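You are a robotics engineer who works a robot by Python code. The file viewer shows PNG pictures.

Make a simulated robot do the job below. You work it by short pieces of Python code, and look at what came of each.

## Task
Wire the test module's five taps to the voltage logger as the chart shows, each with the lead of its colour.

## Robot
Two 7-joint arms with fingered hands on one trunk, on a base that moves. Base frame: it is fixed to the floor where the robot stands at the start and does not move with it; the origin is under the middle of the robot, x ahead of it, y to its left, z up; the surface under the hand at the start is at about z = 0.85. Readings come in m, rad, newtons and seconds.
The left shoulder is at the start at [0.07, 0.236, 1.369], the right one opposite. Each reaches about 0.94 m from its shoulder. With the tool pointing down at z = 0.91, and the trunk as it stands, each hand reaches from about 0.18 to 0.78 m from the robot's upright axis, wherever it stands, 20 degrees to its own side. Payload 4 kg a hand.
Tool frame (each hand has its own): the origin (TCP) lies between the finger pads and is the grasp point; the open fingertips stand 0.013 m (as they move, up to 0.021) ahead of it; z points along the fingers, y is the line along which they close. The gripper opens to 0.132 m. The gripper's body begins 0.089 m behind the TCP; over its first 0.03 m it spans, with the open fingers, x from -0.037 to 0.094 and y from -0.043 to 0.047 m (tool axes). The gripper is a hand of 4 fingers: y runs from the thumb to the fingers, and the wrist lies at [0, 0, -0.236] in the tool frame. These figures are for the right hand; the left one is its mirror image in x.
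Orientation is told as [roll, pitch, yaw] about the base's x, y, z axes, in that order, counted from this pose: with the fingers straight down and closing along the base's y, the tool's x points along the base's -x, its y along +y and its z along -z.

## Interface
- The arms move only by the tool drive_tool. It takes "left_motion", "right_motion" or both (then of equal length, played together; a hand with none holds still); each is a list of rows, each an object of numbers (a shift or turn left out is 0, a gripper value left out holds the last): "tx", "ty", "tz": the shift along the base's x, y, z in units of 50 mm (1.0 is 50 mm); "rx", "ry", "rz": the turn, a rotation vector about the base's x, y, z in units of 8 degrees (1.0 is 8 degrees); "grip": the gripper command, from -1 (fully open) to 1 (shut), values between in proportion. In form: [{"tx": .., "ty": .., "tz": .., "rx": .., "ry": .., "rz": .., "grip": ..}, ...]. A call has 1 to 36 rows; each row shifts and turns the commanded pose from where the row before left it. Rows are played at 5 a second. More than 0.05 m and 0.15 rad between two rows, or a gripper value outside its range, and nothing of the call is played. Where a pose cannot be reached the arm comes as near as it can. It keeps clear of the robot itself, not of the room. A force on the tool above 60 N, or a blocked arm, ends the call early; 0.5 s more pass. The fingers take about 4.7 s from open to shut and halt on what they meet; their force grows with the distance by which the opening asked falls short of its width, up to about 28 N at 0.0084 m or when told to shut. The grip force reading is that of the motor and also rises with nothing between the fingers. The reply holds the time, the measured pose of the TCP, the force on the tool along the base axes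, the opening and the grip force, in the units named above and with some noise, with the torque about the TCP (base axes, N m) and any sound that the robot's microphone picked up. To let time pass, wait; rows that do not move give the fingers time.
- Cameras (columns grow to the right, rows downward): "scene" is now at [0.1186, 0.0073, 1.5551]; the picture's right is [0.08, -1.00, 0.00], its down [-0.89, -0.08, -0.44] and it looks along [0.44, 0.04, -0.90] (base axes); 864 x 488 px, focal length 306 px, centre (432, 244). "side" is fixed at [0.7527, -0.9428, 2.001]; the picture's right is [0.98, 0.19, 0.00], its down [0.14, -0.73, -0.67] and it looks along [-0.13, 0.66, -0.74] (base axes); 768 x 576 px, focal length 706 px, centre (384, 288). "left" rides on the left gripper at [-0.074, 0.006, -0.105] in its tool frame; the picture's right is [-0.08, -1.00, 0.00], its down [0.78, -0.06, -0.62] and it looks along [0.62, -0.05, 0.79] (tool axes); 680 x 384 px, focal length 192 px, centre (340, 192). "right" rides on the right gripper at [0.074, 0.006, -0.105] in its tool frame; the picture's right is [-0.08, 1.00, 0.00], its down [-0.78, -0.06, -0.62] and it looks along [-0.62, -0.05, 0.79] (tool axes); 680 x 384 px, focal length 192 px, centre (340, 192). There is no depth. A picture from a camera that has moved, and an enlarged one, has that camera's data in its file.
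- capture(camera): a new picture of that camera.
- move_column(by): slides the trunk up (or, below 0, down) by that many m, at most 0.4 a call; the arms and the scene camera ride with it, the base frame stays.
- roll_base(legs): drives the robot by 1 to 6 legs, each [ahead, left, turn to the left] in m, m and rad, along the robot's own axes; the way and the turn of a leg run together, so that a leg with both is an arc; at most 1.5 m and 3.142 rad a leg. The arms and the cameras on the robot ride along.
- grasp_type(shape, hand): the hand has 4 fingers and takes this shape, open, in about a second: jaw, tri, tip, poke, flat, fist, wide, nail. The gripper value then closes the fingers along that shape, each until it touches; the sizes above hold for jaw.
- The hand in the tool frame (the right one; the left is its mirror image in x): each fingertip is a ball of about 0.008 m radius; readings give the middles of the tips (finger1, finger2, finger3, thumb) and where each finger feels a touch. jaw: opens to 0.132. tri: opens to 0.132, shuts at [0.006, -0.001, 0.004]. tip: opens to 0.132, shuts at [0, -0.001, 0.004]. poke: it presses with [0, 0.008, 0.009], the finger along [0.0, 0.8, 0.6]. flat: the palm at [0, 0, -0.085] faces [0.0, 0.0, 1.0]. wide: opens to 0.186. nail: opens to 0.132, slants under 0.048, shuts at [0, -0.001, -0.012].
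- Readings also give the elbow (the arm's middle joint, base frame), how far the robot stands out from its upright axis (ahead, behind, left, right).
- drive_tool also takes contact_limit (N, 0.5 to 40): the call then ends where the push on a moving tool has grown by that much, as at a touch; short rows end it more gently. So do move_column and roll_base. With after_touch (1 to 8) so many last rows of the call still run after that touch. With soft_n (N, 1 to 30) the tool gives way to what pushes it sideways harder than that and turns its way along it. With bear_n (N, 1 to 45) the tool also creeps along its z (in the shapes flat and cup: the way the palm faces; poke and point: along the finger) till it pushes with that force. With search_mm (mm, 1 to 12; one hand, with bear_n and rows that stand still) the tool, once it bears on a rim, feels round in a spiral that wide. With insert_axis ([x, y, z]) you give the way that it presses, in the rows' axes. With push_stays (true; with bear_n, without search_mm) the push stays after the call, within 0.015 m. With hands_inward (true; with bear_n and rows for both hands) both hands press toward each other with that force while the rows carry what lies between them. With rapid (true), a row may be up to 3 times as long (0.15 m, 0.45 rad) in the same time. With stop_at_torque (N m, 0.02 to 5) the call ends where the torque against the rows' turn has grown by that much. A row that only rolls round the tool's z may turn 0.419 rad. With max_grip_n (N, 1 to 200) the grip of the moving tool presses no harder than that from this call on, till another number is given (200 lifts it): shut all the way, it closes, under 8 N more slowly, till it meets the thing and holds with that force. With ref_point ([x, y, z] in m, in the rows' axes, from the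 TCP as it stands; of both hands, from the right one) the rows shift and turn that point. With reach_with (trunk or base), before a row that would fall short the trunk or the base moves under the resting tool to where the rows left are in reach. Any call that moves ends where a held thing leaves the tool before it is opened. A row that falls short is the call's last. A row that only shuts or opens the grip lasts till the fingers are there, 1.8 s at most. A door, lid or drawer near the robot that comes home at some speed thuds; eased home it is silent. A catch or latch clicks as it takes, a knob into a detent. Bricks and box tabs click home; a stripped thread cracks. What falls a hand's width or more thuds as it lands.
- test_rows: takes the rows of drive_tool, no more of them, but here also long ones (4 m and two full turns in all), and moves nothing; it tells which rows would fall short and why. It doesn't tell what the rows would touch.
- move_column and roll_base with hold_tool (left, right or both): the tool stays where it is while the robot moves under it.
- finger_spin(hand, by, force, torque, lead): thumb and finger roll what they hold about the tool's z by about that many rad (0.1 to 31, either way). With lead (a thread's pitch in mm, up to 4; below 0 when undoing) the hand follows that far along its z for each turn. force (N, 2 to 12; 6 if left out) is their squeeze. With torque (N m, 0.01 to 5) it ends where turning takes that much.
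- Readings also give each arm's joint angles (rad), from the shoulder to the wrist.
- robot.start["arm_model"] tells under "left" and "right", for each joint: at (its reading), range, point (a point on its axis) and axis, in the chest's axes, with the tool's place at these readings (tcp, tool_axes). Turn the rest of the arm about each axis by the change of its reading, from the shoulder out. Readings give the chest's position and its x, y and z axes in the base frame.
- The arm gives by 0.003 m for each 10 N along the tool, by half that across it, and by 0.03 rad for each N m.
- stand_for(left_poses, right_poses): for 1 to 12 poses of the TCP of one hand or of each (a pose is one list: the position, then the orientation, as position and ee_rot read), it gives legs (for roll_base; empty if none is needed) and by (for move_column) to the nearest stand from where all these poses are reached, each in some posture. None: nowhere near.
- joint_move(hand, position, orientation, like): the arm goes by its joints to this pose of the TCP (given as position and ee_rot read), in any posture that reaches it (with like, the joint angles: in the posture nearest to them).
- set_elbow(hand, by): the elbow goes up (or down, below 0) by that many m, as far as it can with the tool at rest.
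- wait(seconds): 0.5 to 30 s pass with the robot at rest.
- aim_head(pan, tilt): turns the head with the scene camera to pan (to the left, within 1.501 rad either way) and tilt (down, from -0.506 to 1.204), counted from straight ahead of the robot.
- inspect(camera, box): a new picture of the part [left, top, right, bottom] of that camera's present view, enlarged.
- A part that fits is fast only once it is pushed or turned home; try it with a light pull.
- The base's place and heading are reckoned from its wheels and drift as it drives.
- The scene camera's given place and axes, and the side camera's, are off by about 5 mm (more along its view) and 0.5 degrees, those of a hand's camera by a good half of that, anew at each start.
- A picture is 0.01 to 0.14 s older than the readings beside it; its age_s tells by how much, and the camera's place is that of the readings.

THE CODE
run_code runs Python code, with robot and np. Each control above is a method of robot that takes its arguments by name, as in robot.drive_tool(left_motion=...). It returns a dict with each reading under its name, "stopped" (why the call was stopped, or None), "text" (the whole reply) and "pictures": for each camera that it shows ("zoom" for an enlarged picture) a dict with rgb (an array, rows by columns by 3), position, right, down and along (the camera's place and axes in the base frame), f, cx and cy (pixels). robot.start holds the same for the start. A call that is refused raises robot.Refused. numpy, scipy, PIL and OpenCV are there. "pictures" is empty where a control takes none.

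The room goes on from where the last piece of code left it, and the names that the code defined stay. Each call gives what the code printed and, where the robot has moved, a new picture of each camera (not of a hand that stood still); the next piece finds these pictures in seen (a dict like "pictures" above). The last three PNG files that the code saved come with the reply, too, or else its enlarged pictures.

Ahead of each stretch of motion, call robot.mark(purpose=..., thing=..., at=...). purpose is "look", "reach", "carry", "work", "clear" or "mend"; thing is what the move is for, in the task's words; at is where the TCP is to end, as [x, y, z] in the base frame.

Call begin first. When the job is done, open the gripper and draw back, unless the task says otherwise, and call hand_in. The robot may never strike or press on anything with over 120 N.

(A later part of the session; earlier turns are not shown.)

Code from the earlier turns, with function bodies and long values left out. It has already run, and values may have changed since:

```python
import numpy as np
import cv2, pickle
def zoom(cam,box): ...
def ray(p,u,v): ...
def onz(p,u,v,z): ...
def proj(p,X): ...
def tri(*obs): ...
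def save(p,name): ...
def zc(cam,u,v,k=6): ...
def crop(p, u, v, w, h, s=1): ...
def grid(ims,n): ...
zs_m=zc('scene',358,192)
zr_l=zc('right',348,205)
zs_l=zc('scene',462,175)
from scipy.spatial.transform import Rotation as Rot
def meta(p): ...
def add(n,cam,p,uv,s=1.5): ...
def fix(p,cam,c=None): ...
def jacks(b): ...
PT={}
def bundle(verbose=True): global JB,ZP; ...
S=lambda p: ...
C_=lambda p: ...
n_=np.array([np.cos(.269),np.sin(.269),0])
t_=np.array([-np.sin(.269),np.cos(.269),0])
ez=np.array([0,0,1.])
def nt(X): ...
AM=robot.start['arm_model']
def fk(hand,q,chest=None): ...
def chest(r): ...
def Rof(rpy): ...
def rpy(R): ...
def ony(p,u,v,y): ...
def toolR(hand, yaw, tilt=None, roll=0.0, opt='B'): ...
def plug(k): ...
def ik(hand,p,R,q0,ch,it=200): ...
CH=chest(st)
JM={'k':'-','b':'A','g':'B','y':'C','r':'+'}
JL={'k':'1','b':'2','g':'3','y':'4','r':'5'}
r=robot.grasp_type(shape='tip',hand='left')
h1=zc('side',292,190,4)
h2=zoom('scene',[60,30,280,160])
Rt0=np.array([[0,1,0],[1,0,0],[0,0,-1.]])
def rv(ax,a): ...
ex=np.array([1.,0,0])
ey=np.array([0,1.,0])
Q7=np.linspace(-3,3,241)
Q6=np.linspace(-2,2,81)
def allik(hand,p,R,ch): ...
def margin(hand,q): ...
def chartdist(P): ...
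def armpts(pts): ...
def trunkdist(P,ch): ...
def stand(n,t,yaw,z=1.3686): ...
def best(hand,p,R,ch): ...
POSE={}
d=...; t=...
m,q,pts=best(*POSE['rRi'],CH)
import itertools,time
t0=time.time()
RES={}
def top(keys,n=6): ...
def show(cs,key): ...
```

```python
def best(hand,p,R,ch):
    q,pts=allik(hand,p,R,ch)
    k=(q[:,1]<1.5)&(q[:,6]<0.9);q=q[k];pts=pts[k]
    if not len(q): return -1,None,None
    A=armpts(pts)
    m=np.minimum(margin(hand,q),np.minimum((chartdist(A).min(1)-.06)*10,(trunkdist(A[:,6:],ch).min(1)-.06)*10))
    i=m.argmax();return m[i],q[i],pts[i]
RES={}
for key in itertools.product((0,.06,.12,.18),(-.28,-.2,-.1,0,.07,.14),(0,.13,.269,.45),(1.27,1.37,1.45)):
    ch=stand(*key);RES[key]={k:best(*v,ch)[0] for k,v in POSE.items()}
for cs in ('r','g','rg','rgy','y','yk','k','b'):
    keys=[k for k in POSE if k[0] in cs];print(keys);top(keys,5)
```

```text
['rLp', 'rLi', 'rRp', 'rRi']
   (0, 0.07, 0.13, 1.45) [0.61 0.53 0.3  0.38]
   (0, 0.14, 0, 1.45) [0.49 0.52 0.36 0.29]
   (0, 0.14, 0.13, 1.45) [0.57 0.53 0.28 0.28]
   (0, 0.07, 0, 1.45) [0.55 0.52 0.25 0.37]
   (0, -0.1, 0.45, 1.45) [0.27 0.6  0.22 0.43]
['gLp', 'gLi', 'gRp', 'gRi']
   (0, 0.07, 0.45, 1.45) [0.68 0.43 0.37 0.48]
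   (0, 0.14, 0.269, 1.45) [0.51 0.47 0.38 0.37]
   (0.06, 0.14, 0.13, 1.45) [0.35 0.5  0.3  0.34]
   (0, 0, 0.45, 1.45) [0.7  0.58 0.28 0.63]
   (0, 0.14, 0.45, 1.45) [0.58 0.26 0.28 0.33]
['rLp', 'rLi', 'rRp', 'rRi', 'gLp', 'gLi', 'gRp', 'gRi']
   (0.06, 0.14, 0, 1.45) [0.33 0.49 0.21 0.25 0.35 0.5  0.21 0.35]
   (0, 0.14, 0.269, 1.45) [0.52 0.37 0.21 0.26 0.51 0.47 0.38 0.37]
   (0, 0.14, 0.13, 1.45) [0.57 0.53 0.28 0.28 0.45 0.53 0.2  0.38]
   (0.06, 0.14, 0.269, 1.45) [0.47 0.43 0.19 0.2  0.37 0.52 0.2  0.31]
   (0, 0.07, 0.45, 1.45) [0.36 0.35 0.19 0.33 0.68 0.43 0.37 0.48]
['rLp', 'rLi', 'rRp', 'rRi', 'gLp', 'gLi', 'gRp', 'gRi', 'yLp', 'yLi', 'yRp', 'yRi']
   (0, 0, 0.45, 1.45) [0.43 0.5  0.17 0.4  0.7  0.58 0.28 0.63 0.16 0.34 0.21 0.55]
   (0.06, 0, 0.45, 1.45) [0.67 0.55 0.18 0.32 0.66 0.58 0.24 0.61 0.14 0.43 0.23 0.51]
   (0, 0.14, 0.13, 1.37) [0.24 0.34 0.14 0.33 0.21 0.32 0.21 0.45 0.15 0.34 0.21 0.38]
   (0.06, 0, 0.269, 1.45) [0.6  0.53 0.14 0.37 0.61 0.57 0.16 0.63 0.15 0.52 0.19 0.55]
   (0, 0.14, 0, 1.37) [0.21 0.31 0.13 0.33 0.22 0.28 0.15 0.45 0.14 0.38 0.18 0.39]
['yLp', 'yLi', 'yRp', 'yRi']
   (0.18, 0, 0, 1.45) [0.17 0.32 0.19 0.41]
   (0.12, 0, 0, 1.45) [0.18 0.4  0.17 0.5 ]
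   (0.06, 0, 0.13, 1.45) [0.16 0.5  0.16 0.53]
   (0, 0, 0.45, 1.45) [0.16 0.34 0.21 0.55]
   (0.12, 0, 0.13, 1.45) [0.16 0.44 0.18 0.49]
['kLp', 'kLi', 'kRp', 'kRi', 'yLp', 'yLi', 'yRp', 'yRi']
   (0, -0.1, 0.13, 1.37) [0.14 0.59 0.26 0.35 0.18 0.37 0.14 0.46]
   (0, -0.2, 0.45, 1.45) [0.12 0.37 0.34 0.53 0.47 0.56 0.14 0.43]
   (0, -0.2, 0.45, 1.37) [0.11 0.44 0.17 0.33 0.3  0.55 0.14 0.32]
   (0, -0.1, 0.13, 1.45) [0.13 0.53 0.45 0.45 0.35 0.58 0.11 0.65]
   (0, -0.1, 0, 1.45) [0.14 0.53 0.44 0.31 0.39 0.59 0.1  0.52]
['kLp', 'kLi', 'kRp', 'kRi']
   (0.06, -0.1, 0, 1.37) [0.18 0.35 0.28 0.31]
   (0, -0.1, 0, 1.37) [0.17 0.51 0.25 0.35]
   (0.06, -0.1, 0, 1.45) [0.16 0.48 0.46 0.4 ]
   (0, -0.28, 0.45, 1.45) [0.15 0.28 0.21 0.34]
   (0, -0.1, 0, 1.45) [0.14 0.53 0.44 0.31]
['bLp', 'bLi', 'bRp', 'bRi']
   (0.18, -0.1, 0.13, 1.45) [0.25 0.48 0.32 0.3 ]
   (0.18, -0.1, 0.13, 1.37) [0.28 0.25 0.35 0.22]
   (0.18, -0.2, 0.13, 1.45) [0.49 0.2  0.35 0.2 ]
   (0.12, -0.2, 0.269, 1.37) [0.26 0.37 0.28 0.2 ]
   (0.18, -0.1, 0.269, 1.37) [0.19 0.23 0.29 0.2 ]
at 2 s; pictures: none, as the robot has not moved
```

```python
def fl(x): return [float(a) for a in x]
robot.mark(purpose='reach',thing='red lead',at=fl(POSE['rLp'][1]))
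r=robot.move_column(by=0.08);print(r['stopped'])
r=robot.roll_base(legs=[[0.0,0.11,0.2]]);print(r['text'])
ST=r
for k in('rLp','rRp','rLi','rRi','gLp','gRp'):
    h,p,R=POSE[k];q,pts=allik(h,p,R,chest(r));o=np.argsort(q[:,6]);print(k)
    for i in o[::10]:
        if q[i,6]<1: print('   ',np.round(q[i],2),round(margin(h,q[i]),2),np.round(nt(pts[i,1]),2),np.round(chartdist(armpts(pts[i])).min(),3))
```

```text
None
time_s: 5.2
left_position: [0.3645, 0.5999, 1.276]
left_ee_rot: [-0.003, 0.002, 0.196]
left_contact_force: [-0.1, 0.5, 0.1]
left_torque: [0.02, 0.0, 0.02]
left_gripper_width: 0.1319
left_finger_force: 0.1
left_shape: tip
left_fingertips: [[-0.0229, 0.1023, -0.0121], [-0.0007, 0.0724, 0.0047], [0.0236, 0.1027, -0.0119], [0.0002, -0.0755, 0.0037]]
left_joint angles: [-0.368, 2.297, 0.328, 1.951, -1.157, 0.56, -2.381]
left_elbow: [0.0763, 0.6193, 1.6573]
right_position: [0.3981, 0.1574, 1.2393]
right_ee_rot: [-0.006, 0.002, 0.195]
right_contact_force: [0.4, 0.9, 0.4]
right_torque: [-0.03, 0.0, -0.01]
right_gripper_width: 0.132
right_finger_force: 0.0
right_shape: tip
right_fingertips: [[0.0227, 0.1024, -0.0134], [-0.0003, 0.0741, 0.0046], [-0.023, 0.1035, -0.0132], [-0.0005, -0.0763, 0.0042]]
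right_joint angles: [1.946, 0.337, -1.63, 2.063, -1.459, 0.34, 1.735]
right_elbow: [0.4295, -0.1336, 1.5708]
trunk travel left (down, up): [-0.927, 0.013]
robot x, y, heading: [-0.0077, 0.1118, 0.192]
stands out: [0.562, 0.288, 0.58, 0.374]
chest position: [-0.0073, 0.1149, 1.4462]
chest axes: [[0.9814, 0.1919, -0.0028], [-0.1919, 0.9814, -0.0044], [0.0019, 0.0049, 1.0]]
head pan, tilt: [0.084, 1.112]
rLp
    [ 0.47  0.27 -0.73  1.09  0.31 -1.57 -3.  ] 0.0 [0.29 0.4  1.15] 0.593
    [ 0.48  0.29 -0.69  1.11  0.02 -1.57 -2.75] 0.25 [0.29 0.41 1.16] 0.593
    [ 0.5   0.3  -0.66  1.09 -0.27 -1.57 -2.5 ] 0.44 [0.29 0.41 1.16] 0.593
    [ 0.54  0.3  -0.65  1.05 -0.55 -1.55 -2.25] 0.46 [0.31 0.41 1.17] 0.593
    [ 0.6   0.3  -0.68  0.98 -0.81 -1.51 -2.  ] 0.5 [0.32 0.41 1.18] 0.593
    [ 0.68  0.3  -0.77  0.89 -1.04 -1.43 -1.75] 0.43 [0.34 0.4  1.2 ] 0.593
    [ 0.8   0.29 -0.98  0.79 -1.21 -1.26 -1.5 ] 0.26 [0.37 0.39 1.22] 0.593
    [ 0.95  0.27 -1.35  0.73 -1.3  -0.95 -1.25] 0.17 [0.39 0.38 1.25] 0.593
    [ 1.11  0.22 -1.85  0.74 -1.28 -0.53 -1.  ] 0.18 [0.41 0.36 1.28] 0.582
    [ 1.25  0.12 -2.33  0.82 -1.17 -0.15 -0.75] 0.24 [0.43 0.33 1.31] 0.555
rRp
    [ 0.47  0.19 -1.12  1.2   0.84 -1.86 -3.  ] 0.0 [ 0.23 -0.18  1.14] 0.287
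    [ 0.42  0.21 -1.    1.27  0.51 -1.84 -2.75] 0.17 [ 0.22 -0.19  1.14] 0.283
    [ 0.38  0.2  -0.88  1.3   0.17 -1.83 -2.5 ] 0.18 [ 0.21 -0.19  1.13] 0.279
    [ 0.35  0.18 -0.76  1.3  -0.18 -1.83 -2.25] 0.18 [ 0.21 -0.18  1.13] 0.274
    [ 0.35  0.14 -0.64  1.27 -0.52 -1.84 -2.  ] 0.17 [ 0.21 -0.17  1.13] 0.268
    [ 0.36  0.09 -0.54  1.2  -0.85 -1.86 -1.75] 0.15 [ 0.22 -0.16  1.13] 0.263
    [ 0.4   0.03 -0.44  1.1  -1.16 -1.9  -1.5 ] 0.11 [ 0.23 -0.14  1.14] 0.259
    [ 0.45 -0.03 -0.35  0.96 -1.46 -1.96 -1.25] 0.01 [ 0.25 -0.12  1.15] 0.259
    [ 1.33 -0.14 -2.55  1.09 -1.17  0.1  -0.12] 0.02 [ 0.4  -0.09  1.34] 0.341
rLi
    [ 0.64  0.2  -1.26  1.41 -0.51 -1.41 -3.  ] 0.0 [0.32 0.36 1.17] 0.379
    [ 0.7   0.18 -1.29  1.37 -0.74 -1.37 -2.75] 0.25 [0.34 0.35 1.19] 0.379
    [ 0.78  0.16 -1.37  1.33 -0.94 -1.31 -2.5 ] 0.5 [0.36 0.34 1.2 ] 0.379
    [ 0.89  0.12 -1.51  1.29 -1.08 -1.21 -2.25] 0.38 [0.38 0.33 1.23] 0.379
    [ 1.03  0.07 -1.72  1.27 -1.16 -1.04 -2.  ] 0.31 [0.4  0.31 1.26] 0.379
    [ 1.21 -0.03 -2.01  1.28 -1.14 -0.81 -1.75] 0.32 [0.42 0.28 1.31] 0.379
    [ 1.38 -0.18 -2.33  1.3  -1.04 -0.56 -1.5 ] 0.22 [0.43 0.23 1.36] 0.37
rRi
    [ 0.97  0.98 -1.69  1.63 -0.39 -0.7  -3.  ] 0.0 [ 0.23 -0.41  1.32] 0.105
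    [ 1.3   0.89 -2.17  1.63 -0.32 -0.64 -2.75] 0.25 [ 0.28 -0.4   1.37] 0.105
    [ 1.52  0.72 -2.56  1.64 -0.23 -0.59 -2.5 ] 0.01 [ 0.32 -0.37  1.41] 0.105
    [ 0.16 -0.36  0.56  1.64  0.27 -1.02  0.53] 0.04 [ 0.16 -0.03  1.12] 0.105
    [ 0.09 -0.24  0.43  1.64  0.17 -1.04  0.78] 0.16 [ 0.13 -0.06  1.11] 0.105
gLp
    [ 0.24  0.46 -0.52  1.34  0.32 -1.61 -3.  ] 0.0 [0.22 0.47 1.14] 0.7
    [ 0.23  0.46 -0.46  1.36  0.01 -1.61 -2.75] 0.25 [0.22 0.47 1.14] 0.7
    [ 0.24  0.46 -0.4   1.34 -0.3  -1.61 -2.5 ] 0.4 [0.22 0.48 1.14] 0.7
    [ 0.27  0.46 -0.37  1.31 -0.6  -1.6  -2.25] 0.41 [0.23 0.48 1.15] 0.7
    [ 0.32  0.46 -0.36  1.25 -0.88 -1.59 -2.  ] 0.42 [0.24 0.47 1.15] 0.7
    [ 0.39  0.47 -0.4   1.18 -1.13 -1.55 -1.75] 0.34 [0.26 0.47 1.16] 0.7
    [ 0.48  0.49 -0.53  1.1  -1.33 -1.46 -1.5 ] 0.14 [0.29 0.48 1.18] 0.7
    [ 0.62  0.55 -0.82  1.05 -1.44 -1.26 -1.25] 0.03 [0.32 0.48 1.21] 0.7
    [ 0.87  0.6  -1.35  1.06 -1.41 -0.89 -1.  ] 0.06 [0.36 0.49 1.25] 0.7
    [ 1.17  0.54 -1.99  1.13 -1.26 -0.48 -0.75] 0.2 [0.4  0.47 1.31] 0.684
    [ 1.38  0.38 -2.51  1.21 -1.04 -0.15 -0.5 ] 0.05 [0.43 0.43 1.36] 0.662
gRp
    [ 0.62 -0.21 -0.95  0.63  0.72 -1.63 -3.  ] 0.0 [ 0.29 -0.05  1.19] 0.368
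    [ 0.6  -0.15 -0.95  0.74  0.45 -1.68 -2.75] 0.25 [ 0.28 -0.07  1.18] 0.35
    [ 0.6  -0.11 -0.9   0.8   0.16 -1.69 -2.5 ] 0.29 [ 0.28 -0.08  1.18] 0.337
    [ 0.61 -0.1  -0.84  0.8  -0.14 -1.69 -2.25] 0.3 [ 0.29 -0.09  1.18] 0.33
    [ 0.64 -0.11 -0.79  0.75 -0.43 -1.68 -2.  ] 0.29 [ 0.3  -0.09  1.19] 0.325
    [ 0.7  -0.14 -0.77  0.64 -0.71 -1.63 -1.75] 0.26 [ 0.31 -0.08  1.2 ] 0.325
    [ 0.81 -0.19 -0.85  0.43 -0.95 -1.49 -1.5 ] 0.21 [ 0.33 -0.06  1.23] 0.333
at 5 s; pictures: scene, right, left, side
```

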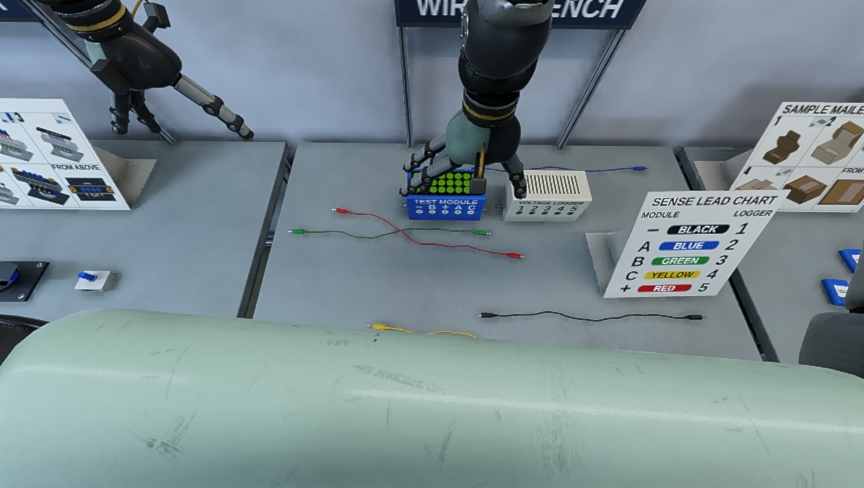

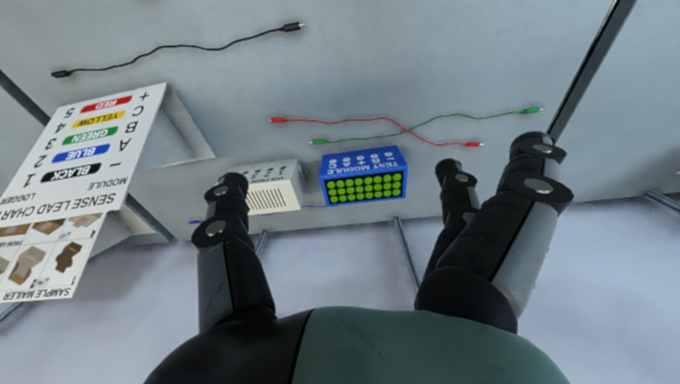

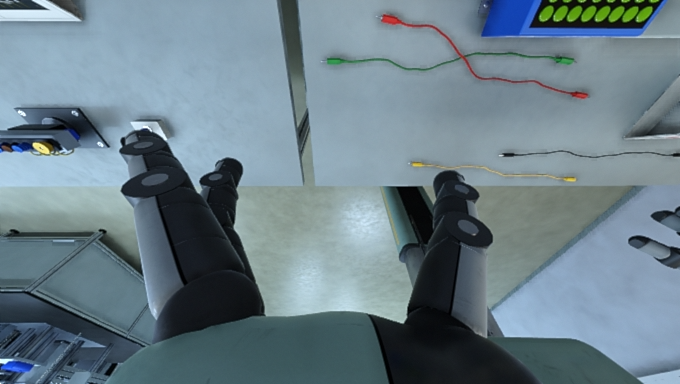

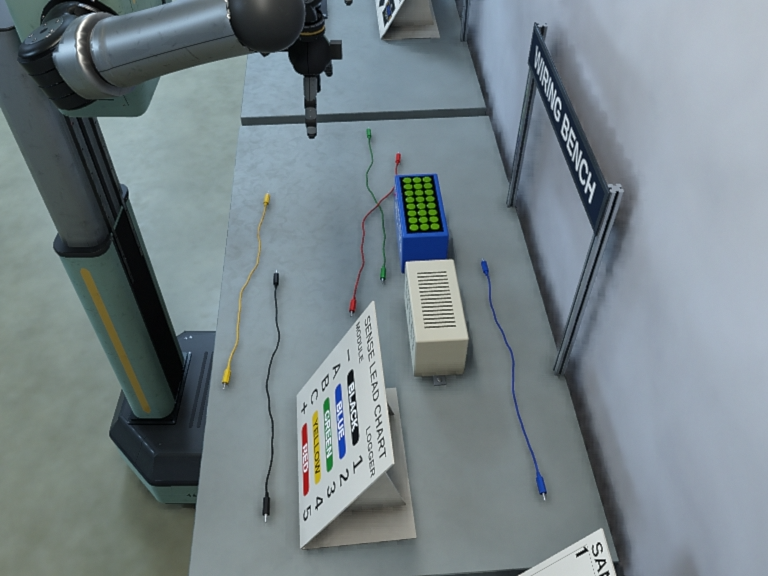

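```python
from scipy import ndimage as ndi
def projN(p,X):
    M=np.array([p['right'],p['down'],p['along']]).T
    c=(np.asarray(X,float)-p['position'])@np.linalg.inv(M).T
    return np.stack([p['cx']+p['f']*c[...,0]/c[...,2],p['cy']+p['f']*c[...,1]/c[...,2]],-1)
def rect(p,X,a,b,wa,wb,res):
    A,B=np.meshgrid(np.arange(-wa,wa+1e-9,res),np.arange(-wb,wb+1e-9,res))
    G=X+A[...,None]*a+B[...,None]*b;uv=(projN(p,G)-.5).astype(np.float32)
    return cv2.remap(p['rgb'],uv[...,0],uv[...,1],cv2.INTER_CUBIC),G
def findjack(p,name,X):
    im,G=rect(p,X,-t_,-ez,.02,.024,.0002);f=ndi.gaussian_filter(im[...,0].astype(float),1)
    th,_=cv2.threshold(f.astype(np.uint8),0,255,cv2.THRESH_OTSU)
    m=f>th if name in '-B+AC' else f<th
    m=ndi.binary_opening(ndi.binary_fill_holes(m),cv2.getStructuringElement(cv2.MORPH_ELLIPSE,(61,61)));lab,N=ndi.label(m)
    if N==0: return None,im,None
    cs=np.array(ndi.center_of_mass(m,lab,range(1,N+1)));i=np.linalg.norm(cs-[120,100],axis=1).argmin();mm=lab==i+1
    Y=G[mm].mean(0);dia=4*np.std(G[mm]@t_),4*np.std(G[mm][:,2])
    im=im.copy();im[mm^ndi.binary_erosion(mm)]=(255,0,0);cv2.circle(im,(int(round(cs[i][1])),int(round(cs[i][0]))),1,(255,255,0),-1)
    return projN(p,Y),im,np.round(np.r_[dia,(Y-X)@t_,(Y-X)[2]]*1000,1)
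DR={0:np.zeros(3),1:np.zeros(3)};SI=1
def drift(d):
    R=Rot.from_euler('z',d[2]).as_matrix();c=np.array([.58,.1,0]);return R,c-R@c+[d[0],d[1],0]
def Wp(p,cam,si=None,c=None,d=None):
    q=fix(p,cam,c)
    if cam=='side': return q
    R,T=drift(DR[p.get('si',0) if si is None else si] if d is None else d)
    q['position']=R@q['position']+T
    for k in('right','down','along'): q[k]=R@q[k]
    return q
def look(cam,X,k=6):
    p=robot.capture(camera=cam)['pictures'][cam];p['si']=SI
    u,v=projN(Wp(p,cam),X);z=zc(cam,u,v,k);z['si']=SI
    return z
def seejacks(cam,names,k=6):
    out=[]
    for n in names:
        z=look(cam,PT['J'+n],k);uv,im,inf=findjack(Wp(z,cam),n,PT['J'+n]);print(cam,n,inf);out.append((n,cam,z,uv,im,inf))
    return out
J1=seejacks('scene','-B+AC12345')+seejacks('right','-B+AC123')
J0=[]
for cam,z,ns in(('scene',zs_m,'-B+AC'),('scene',zs_l,'235'),('right',zr_l,'12345')):
    for n in ns:
        uv,im,inf=findjack(Wp(z,cam),n,PT['J'+n]);print(cam,n,inf,uv);J0.append((n,cam,z,uv,im,inf))
save(grid([j[4] for j in J1+J0],8),'a.png')
print(np.std([j[2]['position'] for j in J1[10:]],0),np.std([j[2]['along'] for j in J1[10:]],0))
```

```text
scene - [18.4 18.6 -3.5 -0. ]
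scene B [18.5 18.6 -3.5 -0.1]
scene + [18.5 18.7 -3.3 -0.3]
scene A [18.4 18.6 -3.3 -0.4]
scene C [18.5 18.6 -3.2 -0.5]
scene 1 [17.9 17.6 -3.6 -1.5]
scene 2 [17.9 17.7 -3.6 -1.7]
scene 3 [18.  17.6 -3.7 -2. ]
scene 4 [18.  17.6 -3.7 -2.2]
scene 5 [17.9 17.7 -3.8 -2.5]
right - [18.5 18.8 -2.9  3. ]
right B [18.5 18.8 -2.7  3.1]
right + [18.6 18.9 -2.6  3.1]
right A [18.5 19.  -2.4  3.1]
right C [18.6 18.8 -2.2  3.1]
right 1 [17.8 17.3 -2.3  2.4]
right 2 [17.8 17.4 -2.2  2.3]
right 3 [17.7 17.4 -2.2  2.1]
scene - [18.4 18.4 -0.1 -0.2] [268.2893 301.1185]
scene B [18.4 18.4 -0.1 -0.1] [353.0934 288.0906]
scene + [18.4 18.4 -0.1  0. ] [437.2013 275.117 ]
scene A [18.3 18.5 -0.   0.1] [520.6821 262.2776]
scene C [18.3 18.5  0.   0.2] [603.5718 249.5535]
scene 2 [17.9 17.7 -0.  -0. ] [371.8111 291.0494]
scene 3 [18.  17.8  0.1 -0.1] [451.1219 278.8532]
scene 5 [18.  17.7  0.3 -0.1] [607.9607 254.6655]
right 1 [18.  17.6  0.1  0.5] [488.0883  74.0705]
right 2 [17.9 17.6  0.   0.5] [400.337  98.773]
right 3 [18.  17.5  0.1  0.5] [315.5184 122.7093]
right 4 [17.9 17.5  0.1  0.5] [233.3814 145.8614]
right 5 [17.9 17.5  0.1  0.5] [153.8266 168.2516]
[0. 0. 0.] [0. 0. 0.]
at 5 s; pictures: a.png
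```

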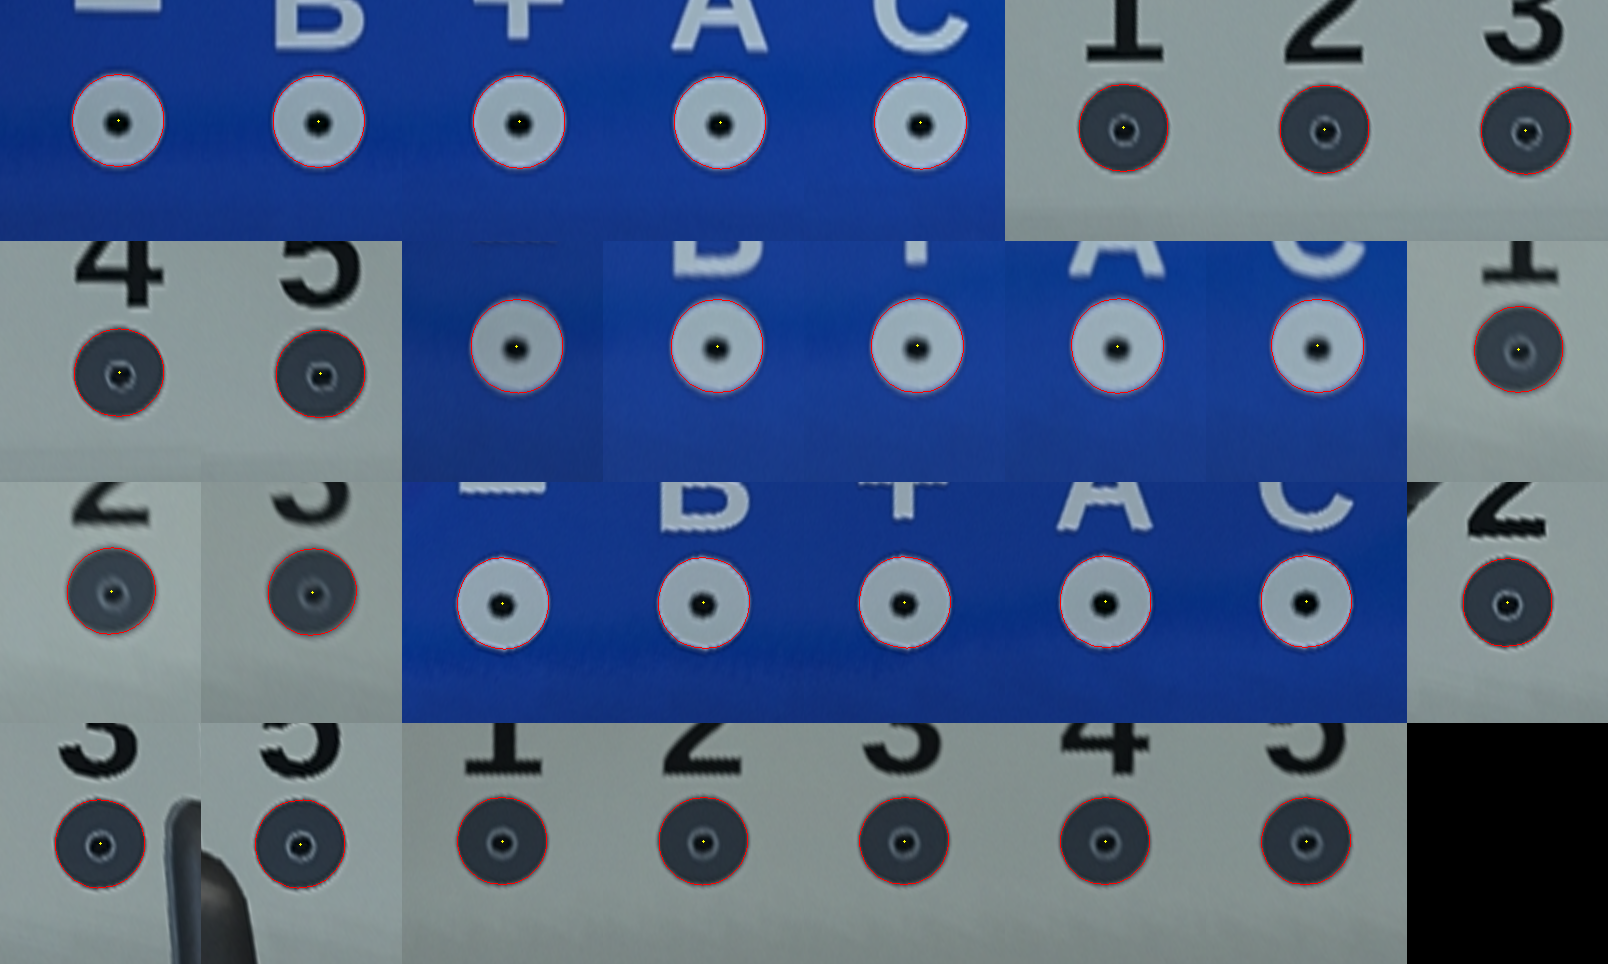

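```python
DR[1]=np.r_[(0.003*t_)[:2],0]
def toB(X):
    R,T=drift(DR[SI]);return R.T@(np.asarray(X)-T)
def pose(h,r=None):
    r=ST if r is None else r;return np.array(r[h+'_position']),Rof(r[h+'_ee_rot'])
def gw(w): return float(np.clip(1-2*w/.132,-1,1))
from scipy.interpolate import PchipInterpolator
from scipy.spatial.transform import Slerp
def path(start,wps,n=None,step=.03,rstep=.1,ease=True,knots=None):
    P=np.array([start[0]]+[w[0] for w in wps]);Rs=Rot.from_matrix([start[1]]+[w[1] for w in wps])
    L=np.maximum(np.linalg.norm(np.diff(P,axis=0),axis=1)/step,(Rs[1:]*Rs[:-1].inv()).magnitude()/rstep)+1e-6
    if n is None: n=max(1,int(np.ceil(L.sum()*(1.25 if ease else 1))))
    K=np.r_[0,np.cumsum(L)]/L.sum() if knots is None else np.array(knots,float);K[-1]=1
    s=np.arange(n+1)/n
    if ease: s=.5*s+.5*(3*s**2-2*s**3)
    s=np.clip(s,0,1)
    return PchipInterpolator(K,P)(s),Slerp(K,Rs)(s)
def rows(pa,grip=None):
    P,Rs=pa;out=[]
    for i in range(len(P)-1):
        d=(P[i+1]-P[i])/.05;w=(Rs[i+1]*Rs[i].inv()).as_rotvec()/np.radians(8)
        o=dict(zip(('tx','ty','tz','rx','ry','rz'),fl(np.r_[d,w])))
        if grip is not None: o['grip']=float(grip[i]) if hasattr(grip,'__len__') else grip
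        out.append(o)
    return out
def sh(d,**k): return dict(zip(('tx','ty','tz'),fl(np.asarray(d)/.05)),**k)
def rep(r=None,hs=('left','right')):
    r=ST if r is None else r
    print('t',r['time_s'],'stopped:',r['stopped'],[l for l in r['text'].split('\n') if l.split(':')[0] not in robot.start])
    for h in hs:
        p,R=pose(h,r);q=np.array(r[h+'_joint angles']);pts=fk(h,q,chest(r))[2][[1,3,4,5]]
        print(' ',h,'ntz',nt(p),'rpy',np.array(r[h+'_ee_rot']),'F(ntz)',np.round(nt(np.array(r[h+'_contact_force'])),1),'T',r[h+'_torque'],'w',r[h+'_gripper_width'],'gf',r[h+'_finger_force'])
        print('      q',np.round(q,2),'marg',round(margin(h,q),2),'elbow',np.round(nt(pts[1]),2),'chart',round(chartdist(armpts(pts)).min(),3),'tips',r[h+'_fingertips'][1],r[h+'_fingertips'][3])
def drive(quiet=False,**k):
    global ST
    ST=robot.drive_tool(**k)
    if not quiet: rep(hs=[h for h in('left','right') if h+'_motion' in k])
    return ST
def postures(h,p,R,stp=10):
    q,pts=allik(h,p,R,chest(ST));o=np.argsort(q[:,6])
    for i in o[::stp]:
        print('   ',np.round(q[i],2),round(margin(h,q[i]),2),np.round(nt(pts[i,1]),2),np.round(chartdist(armpts(pts[i])).min(),3))
_,pL,RL=POSE['rLp'];_,pR,RR=POSE['rRp'];pL=toB(pL);pR=toB(pR)
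postures('left',pL+ez*.16,RL);print();postures('right',pR+ez*.06,RR);print();postures('right',pR+ez*.14,RR)
pa=path(pose('right'),[(pR+ez*.05,RR),(pR,RR)]);print(len(pa[0]))
print(robot.test_rows(right_motion=rows(pa))['text'])
```

```text
[ 0.52  0.4  -0.66  1.54  0.19 -1.98 -3.  ] 0.0 [0.3  0.44 1.17] 0.595
    [ 0.47  0.32 -0.46  1.54 -0.21 -1.98 -2.75] 0.03 [0.29 0.42 1.16] 0.595
    [ 1.67  0.25 -2.36  1.35 -1.32 -0.05 -0.55] 0.14 [0.45 0.38 1.46] 0.572

    [ 0.43  0.28 -0.97  1.48  0.39 -2.   -2.68] 0.01 [ 0.22 -0.21  1.15] 0.274
    [ 0.36  0.23 -0.78  1.49 -0.   -1.99 -2.42] 0.02 [ 0.21 -0.2   1.13] 0.277
    [ 0.31  0.16 -0.59  1.48 -0.39 -2.   -2.17] 0.01 [ 0.2  -0.18  1.13] 0.277

    [ 1.59  0.07 -2.24  1.49 -1.46  0.02 -0.07] 0.01 [ 0.42 -0.16  1.43] 0.352
23
every row is in reach
right fingertips at the last pose, as now bent (base frame): [[0.393, -0.011, 0.877], [0.42, 0.002, 0.849], [0.389, 0.027, 0.852], [0.569, 0.018, 0.85]]
at 5 s; pictures: scene, side
```

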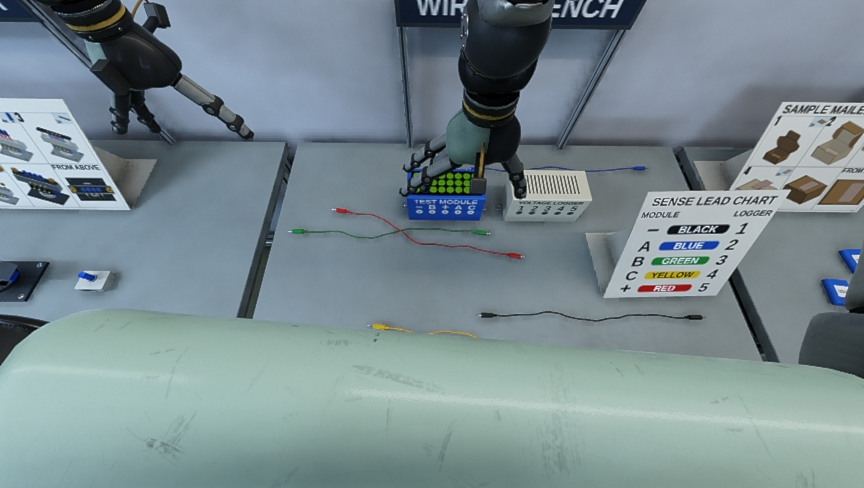

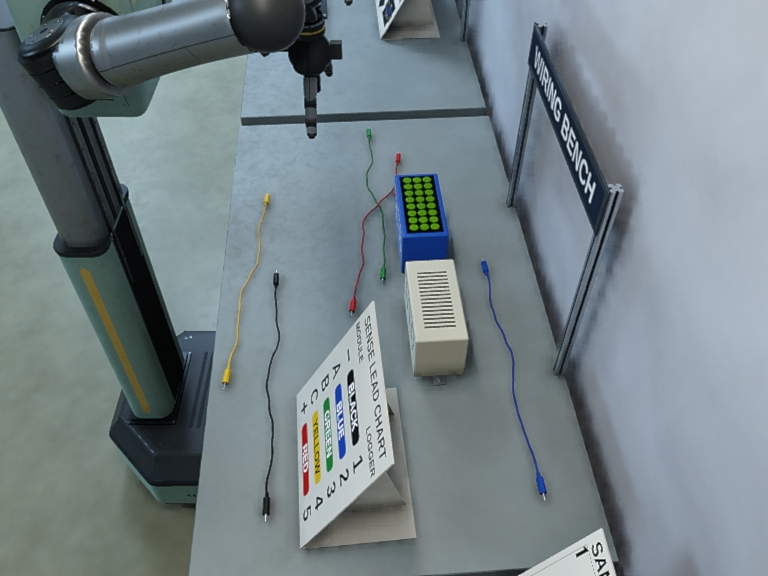

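```python
_,iL,QL=POSE['rLi'];_,iR,QR=POSE['rRi']
def tst(**k):
    print(robot.test_rows(**k)['text'])
def wprows(start,wps):
    P=np.array([start[0]]+[w[0] for w in wps]);Rs=Rot.from_matrix([start[1]]+[w[1] for w in wps]);return rows((P,Rs))
for roll in (10,20):
    QR=toolR('right',.269,roll=np.radians(roll))
    tst(right_motion=wprows(pose('right'),[(pR+ez*.05,RR),(pR,RR),(pR+ez*.05,RR),(iR-n_*.05+t_*.07,QR),(iR-n_*.03,QR),(iR,QR)]))
tst(left_motion=wprows(pose('left'),[(pL+ez*.05,RL),(pL,RL),(pL+ez*.05,RL),(iL-n_*.05,QL),(iL,QL)]))
postures('left',pL+ez*.12,RL,3)
```

```text
every row is in reach
right fingertips at the last pose, as now bent (base frame): [[0.659, -0.212, 0.937], [0.643, -0.193, 0.905], [0.622, -0.226, 0.913], [0.604, -0.05, 0.879]]
every row is in reach
right fingertips at the last pose, as now bent (base frame): [[0.657, -0.204, 0.953], [0.643, -0.19, 0.917], [0.621, -0.222, 0.93], [0.605, -0.054, 0.867]]
left hand would fall short: row 1, 2, 3, 4, 5 (row 1: joint 1, 2 at its end (1 is at the shoulder); short by 0.168 m and 0.663 rad; another posture of the arm reaches the last pose; with reach_with the robot looks for a place from which the rows are in reach)
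left fingertips at the last pose, as now bent (base frame): [[0.515, 0.316, 0.937], [0.511, 0.29, 0.905], [0.476, 0.31, 0.913], [0.55, 0.147, 0.88]]
    [ 0.5   0.38 -0.69  1.46  0.24 -1.89 -3.  ] 0.0 [0.29 0.44 1.17] 0.59
    [ 0.48  0.37 -0.65  1.46  0.13 -1.88 -2.92] 0.08 [0.29 0.43 1.16] 0.59
    [ 0.47  0.36 -0.6   1.46  0.01 -1.88 -2.85] 0.12 [0.29 0.43 1.16] 0.59
    [ 0.46  0.34 -0.55  1.46 -0.1  -1.88 -2.78] 0.12 [0.29 0.43 1.16] 0.59
    [ 0.45  0.32 -0.51  1.46 -0.21 -1.89 -2.7 ] 0.12 [0.28 0.42 1.16] 0.59
    [ 0.45  0.31 -0.46  1.45 -0.32 -1.89 -2.62] 0.12 [0.28 0.42 1.16] 0.59
    [ 0.45  0.29 -0.42  1.44 -0.43 -1.9  -2.55] 0.11 [0.28 0.41 1.15] 0.59
    [ 0.45  0.26 -0.38  1.43 -0.54 -1.9  -2.48] 0.1 [0.28 0.41 1.15] 0.59
    [ 0.45  0.24 -0.33  1.41 -0.65 -1.91 -2.4 ] 0.09 [0.28 0.4  1.15] 0.59
    [ 0.45  0.22 -0.29  1.39 -0.76 -1.93 -2.33] 0.08 [0.29 0.39 1.15] 0.59
    [ 0.46  0.2  -0.25  1.37 -0.87 -1.94 -2.25] 0.07 [0.29 0.39 1.15] 0.59
    [ 0.47  0.17 -0.21  1.35 -0.98 -1.96 -2.17] 0.05 [0.29 0.38 1.15] 0.59
    [ 0.48  0.14 -0.16  1.32 -1.09 -1.99 -2.1 ] 0.02 [0.29 0.37 1.15] 0.59
    [ 1.49  0.29 -2.16  1.22 -1.41 -0.23 -0.65] 0.06 [0.45 0.39 1.4 ] 0.57
    [ 1.57  0.23 -2.35  1.26 -1.29 -0.09 -0.57] 0.18 [0.45 0.37 1.42] 0.563
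    [ 1.64  0.16 -2.51  1.29 -1.18  0.03 -0.5 ] 0.05 [0.45 0.35 1.44] 0.559
    [ 0.69  0.42 -1.11  1.32  1.09 -1.99  2.7 ] 0.02 [0.33 0.44 1.2 ] 0.583
    [ 0.66  0.42 -1.05  1.35  0.98 -1.96  2.78] 0.05 [0.33 0.44 1.2 ] 0.587
    [ 0.63  0.42 -0.99  1.37  0.87 -1.94  2.85] 0.07 [0.32 0.44 1.19] 0.589
    [ 0.6   0.42 -0.94  1.39  0.77 -1.93  2.93] 0.08 [0.31 0.44 1.19] 0.59
    [ 0.58  0.42 -0.88  1.41  0.66 -1.91  3.  ] 0.0 [0.31 0.44 1.18] 0.59
at 5 s; pictures: scene, side
```

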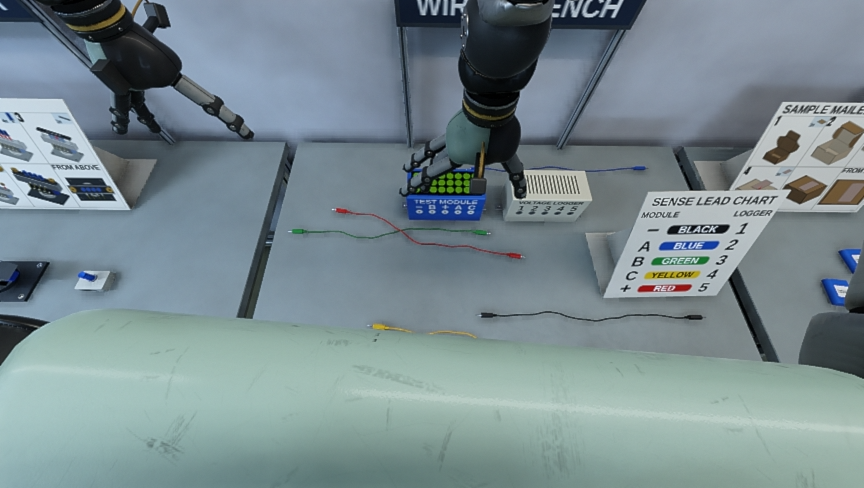

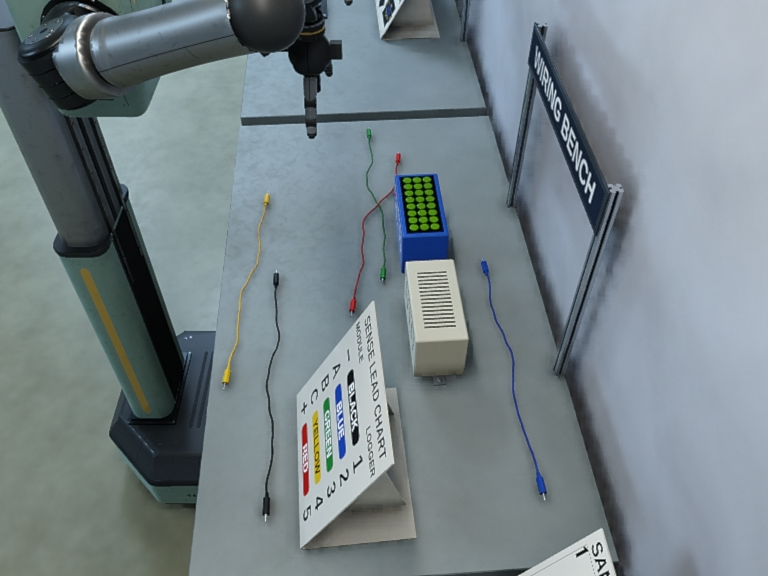

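```python
tgt=pL+ez*.2+t_*.06-n_*.04
q,pts=allik('left',tgt,RL,chest(ST));k=(q[:,6]>-1.5)&(q[:,6]<1);q=q[k];qg=q[margin('left',q).argmax()];print(qg,margin('left',qg))
q0=np.array(ST['left_joint angles'])
for s in np.linspace(0,1,9):
    t,R,pts,_=fk('left',q0+(qg-q0)*s,chest(ST));print(np.round(nt(t),2),np.round(nt(pts[3]),2))
```

```text
[ 1.8135  0.4545 -2.3855  1.6575 -1.3451 -0.1139 -0.5   ] 0.12101126277928365
[0.51 0.48 1.28] [0.24 0.59 1.66]
[0.48 0.57 1.24] [0.18 0.64 1.61]
[0.44 0.59 1.16] [0.15 0.68 1.53]
[0.43 0.54 1.08] [0.16 0.69 1.45]
[0.43 0.46 1.02] [0.21 0.67 1.39]
[0.43 0.38 0.98] [0.28 0.63 1.36]
[0.45 0.34 0.97] [0.35 0.58 1.37]
[0.49 0.36 0.98] [0.41 0.52 1.42]
[0.58 0.43 1.06] [0.43 0.45 1.5 ]
at 5 s; pictures: none, as the robot has not moved
```

```python
robot.mark(purpose='reach',thing='red lead, module end',at=fl(pL))
ST=robot.joint_move(hand='left',position=fl(tgt),orientation=fl(rpy(RL)),like=fl(qg));rep()
if ST['stopped'] is None:
    ml=rows(path(pose('left'),[(pL+ez*.05,RL)],n=22),gw(.036));mr=rows(path(pose('right'),[(pR+ez*.05,RR)],n=22),gw(.036))
    txt=robot.test_rows(left_motion=ml,right_motion=mr)['text'];print(txt)
    if txt.startswith('every row'):
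        robot.mark(purpose='reach',thing='red lead, both plugs',at=fl(pR))
        drive(left_motion=ml,right_motion=mr);print(ST['chest position'])
```

```text
t 11.3 stopped: None []
  left ntz [0.5762 0.4291 1.0525] rpy [ 0.    -0.551  1.673] F(ntz) [ 1.  -0.1 -0.4] T [-0.03, 0.0, 0.02] w 0.1319 gf 0.1
      q [ 1.8   0.49 -2.36  1.68 -1.36 -0.14 -0.5 ] marg 0.1 elbow [0.43 0.45 1.5 ] chart 0.641 tips [-0.0007, 0.0724, 0.0047] [0.0002, -0.0755, 0.0037]
  right ntz [0.4255 0.0419 1.2394] rpy [-0.001  0.002  0.193] F(ntz) [-0.9 -0.2  0.3] T [0.0, 0.0, -0.01] w 0.132 gf 0.0
      q [ 1.95  0.33 -1.63  2.06 -1.45  0.35  1.74] marg 0.01 elbow [ 0.38 -0.24  1.57] chart 0.486 tips [-0.0003, 0.0741, 0.0046] [-0.0005, -0.0763, 0.0042]
every row is in reach
left fingertips at the last pose, as now bent (base frame): [[0.392, 0.523, 0.927], [0.422, 0.516, 0.9], [0.397, 0.485, 0.902], [0.572, 0.531, 0.901]]
right fingertips at the last pose, as now bent (base frame): [[0.392, -0.008, 0.926], [0.419, 0.005, 0.899], [0.388, 0.031, 0.902], [0.568, 0.022, 0.9]]
t 17.0 stopped: None ["left joints allow a turn about the tool's z of: [2.443, -3.84]", "right joints allow a turn about the tool's z of: [3.142, -2.967]"]
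  left ntz [0.6159 0.3718 0.904 ] rpy [ 0.003 -0.559  1.673] F(ntz) [-0.4 -0.3  0.1] T [-0.01, 0.0, 0.02] w 0.0373 gf 0.1
      q [ 1.38  0.21 -2.28  1.06 -1.25 -0.19 -0.67] marg 0.21 elbow [0.45 0.36 1.36] chart 0.556 tips [0.0003, 0.0262, 0.005] [0.0005, -0.0276, 0.0029]
  right ntz [ 0.4785 -0.1157  0.9016] rpy [0.001 0.556 1.678] F(ntz) [-0.2  0.1  0. ] T [-0.02, 0.0, -0.02] w 0.0361 gf 0.0
      q [ 1.46 -0.08 -2.48  1.31 -1.23  0.09 -0.05] marg 0.08 elbow [ 0.42 -0.11  1.39] chart 0.343 tips [-0.0004, 0.0256, 0.005] [0.0002, -0.0276, 0.0041]
[-0.0039, 0.1094, 1.4481]
at 17 s; pictures: scene, right, left, side
```

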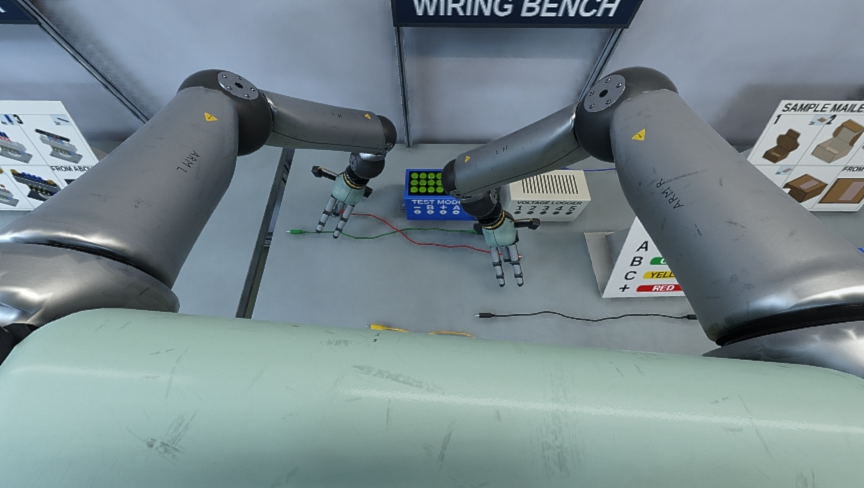

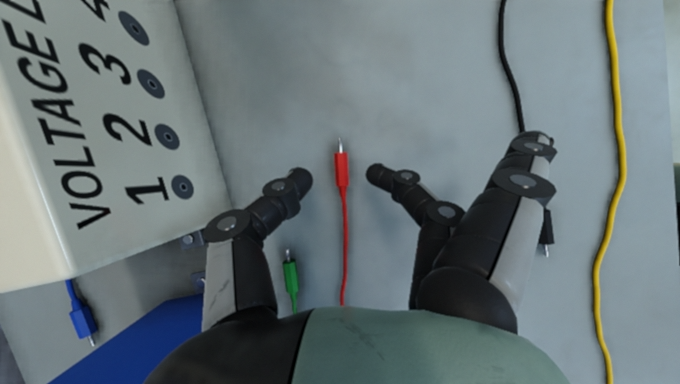

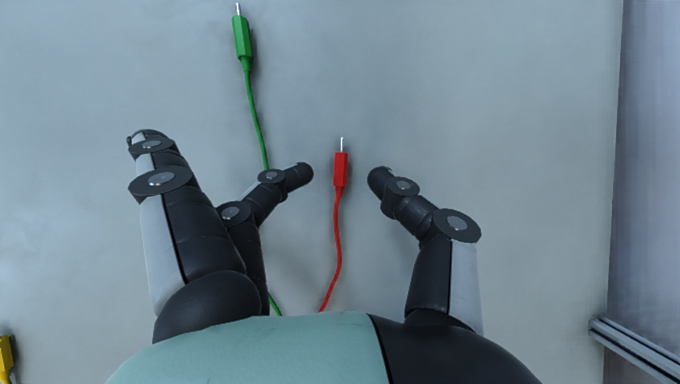

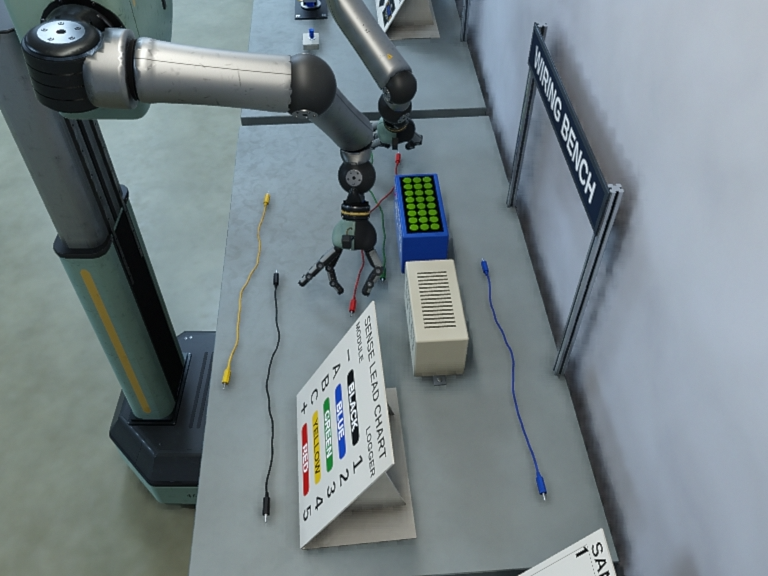

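```python
def hz(cam,u=340,v=170,k=6):
    z=zc(cam,u,v,k);z['si']=SI;z['st']={a:b for a,b in ST.items() if a!='pictures'};return z
aL=hz('left');aR=hz('right');sd1=zc('side',345,262,6)
save(grid([crop(aL,340,192,680,384,1.5),crop(aR,340,192,680,384,1.5)],1),'a.png');save(sd1,'b.png')
fR=hz('right',340,210,2.2);save(crop(fR,340,192,680,384,1.5),'c.png')
```

```text
at 17 s; pictures: a.png, b.png, c.png
```

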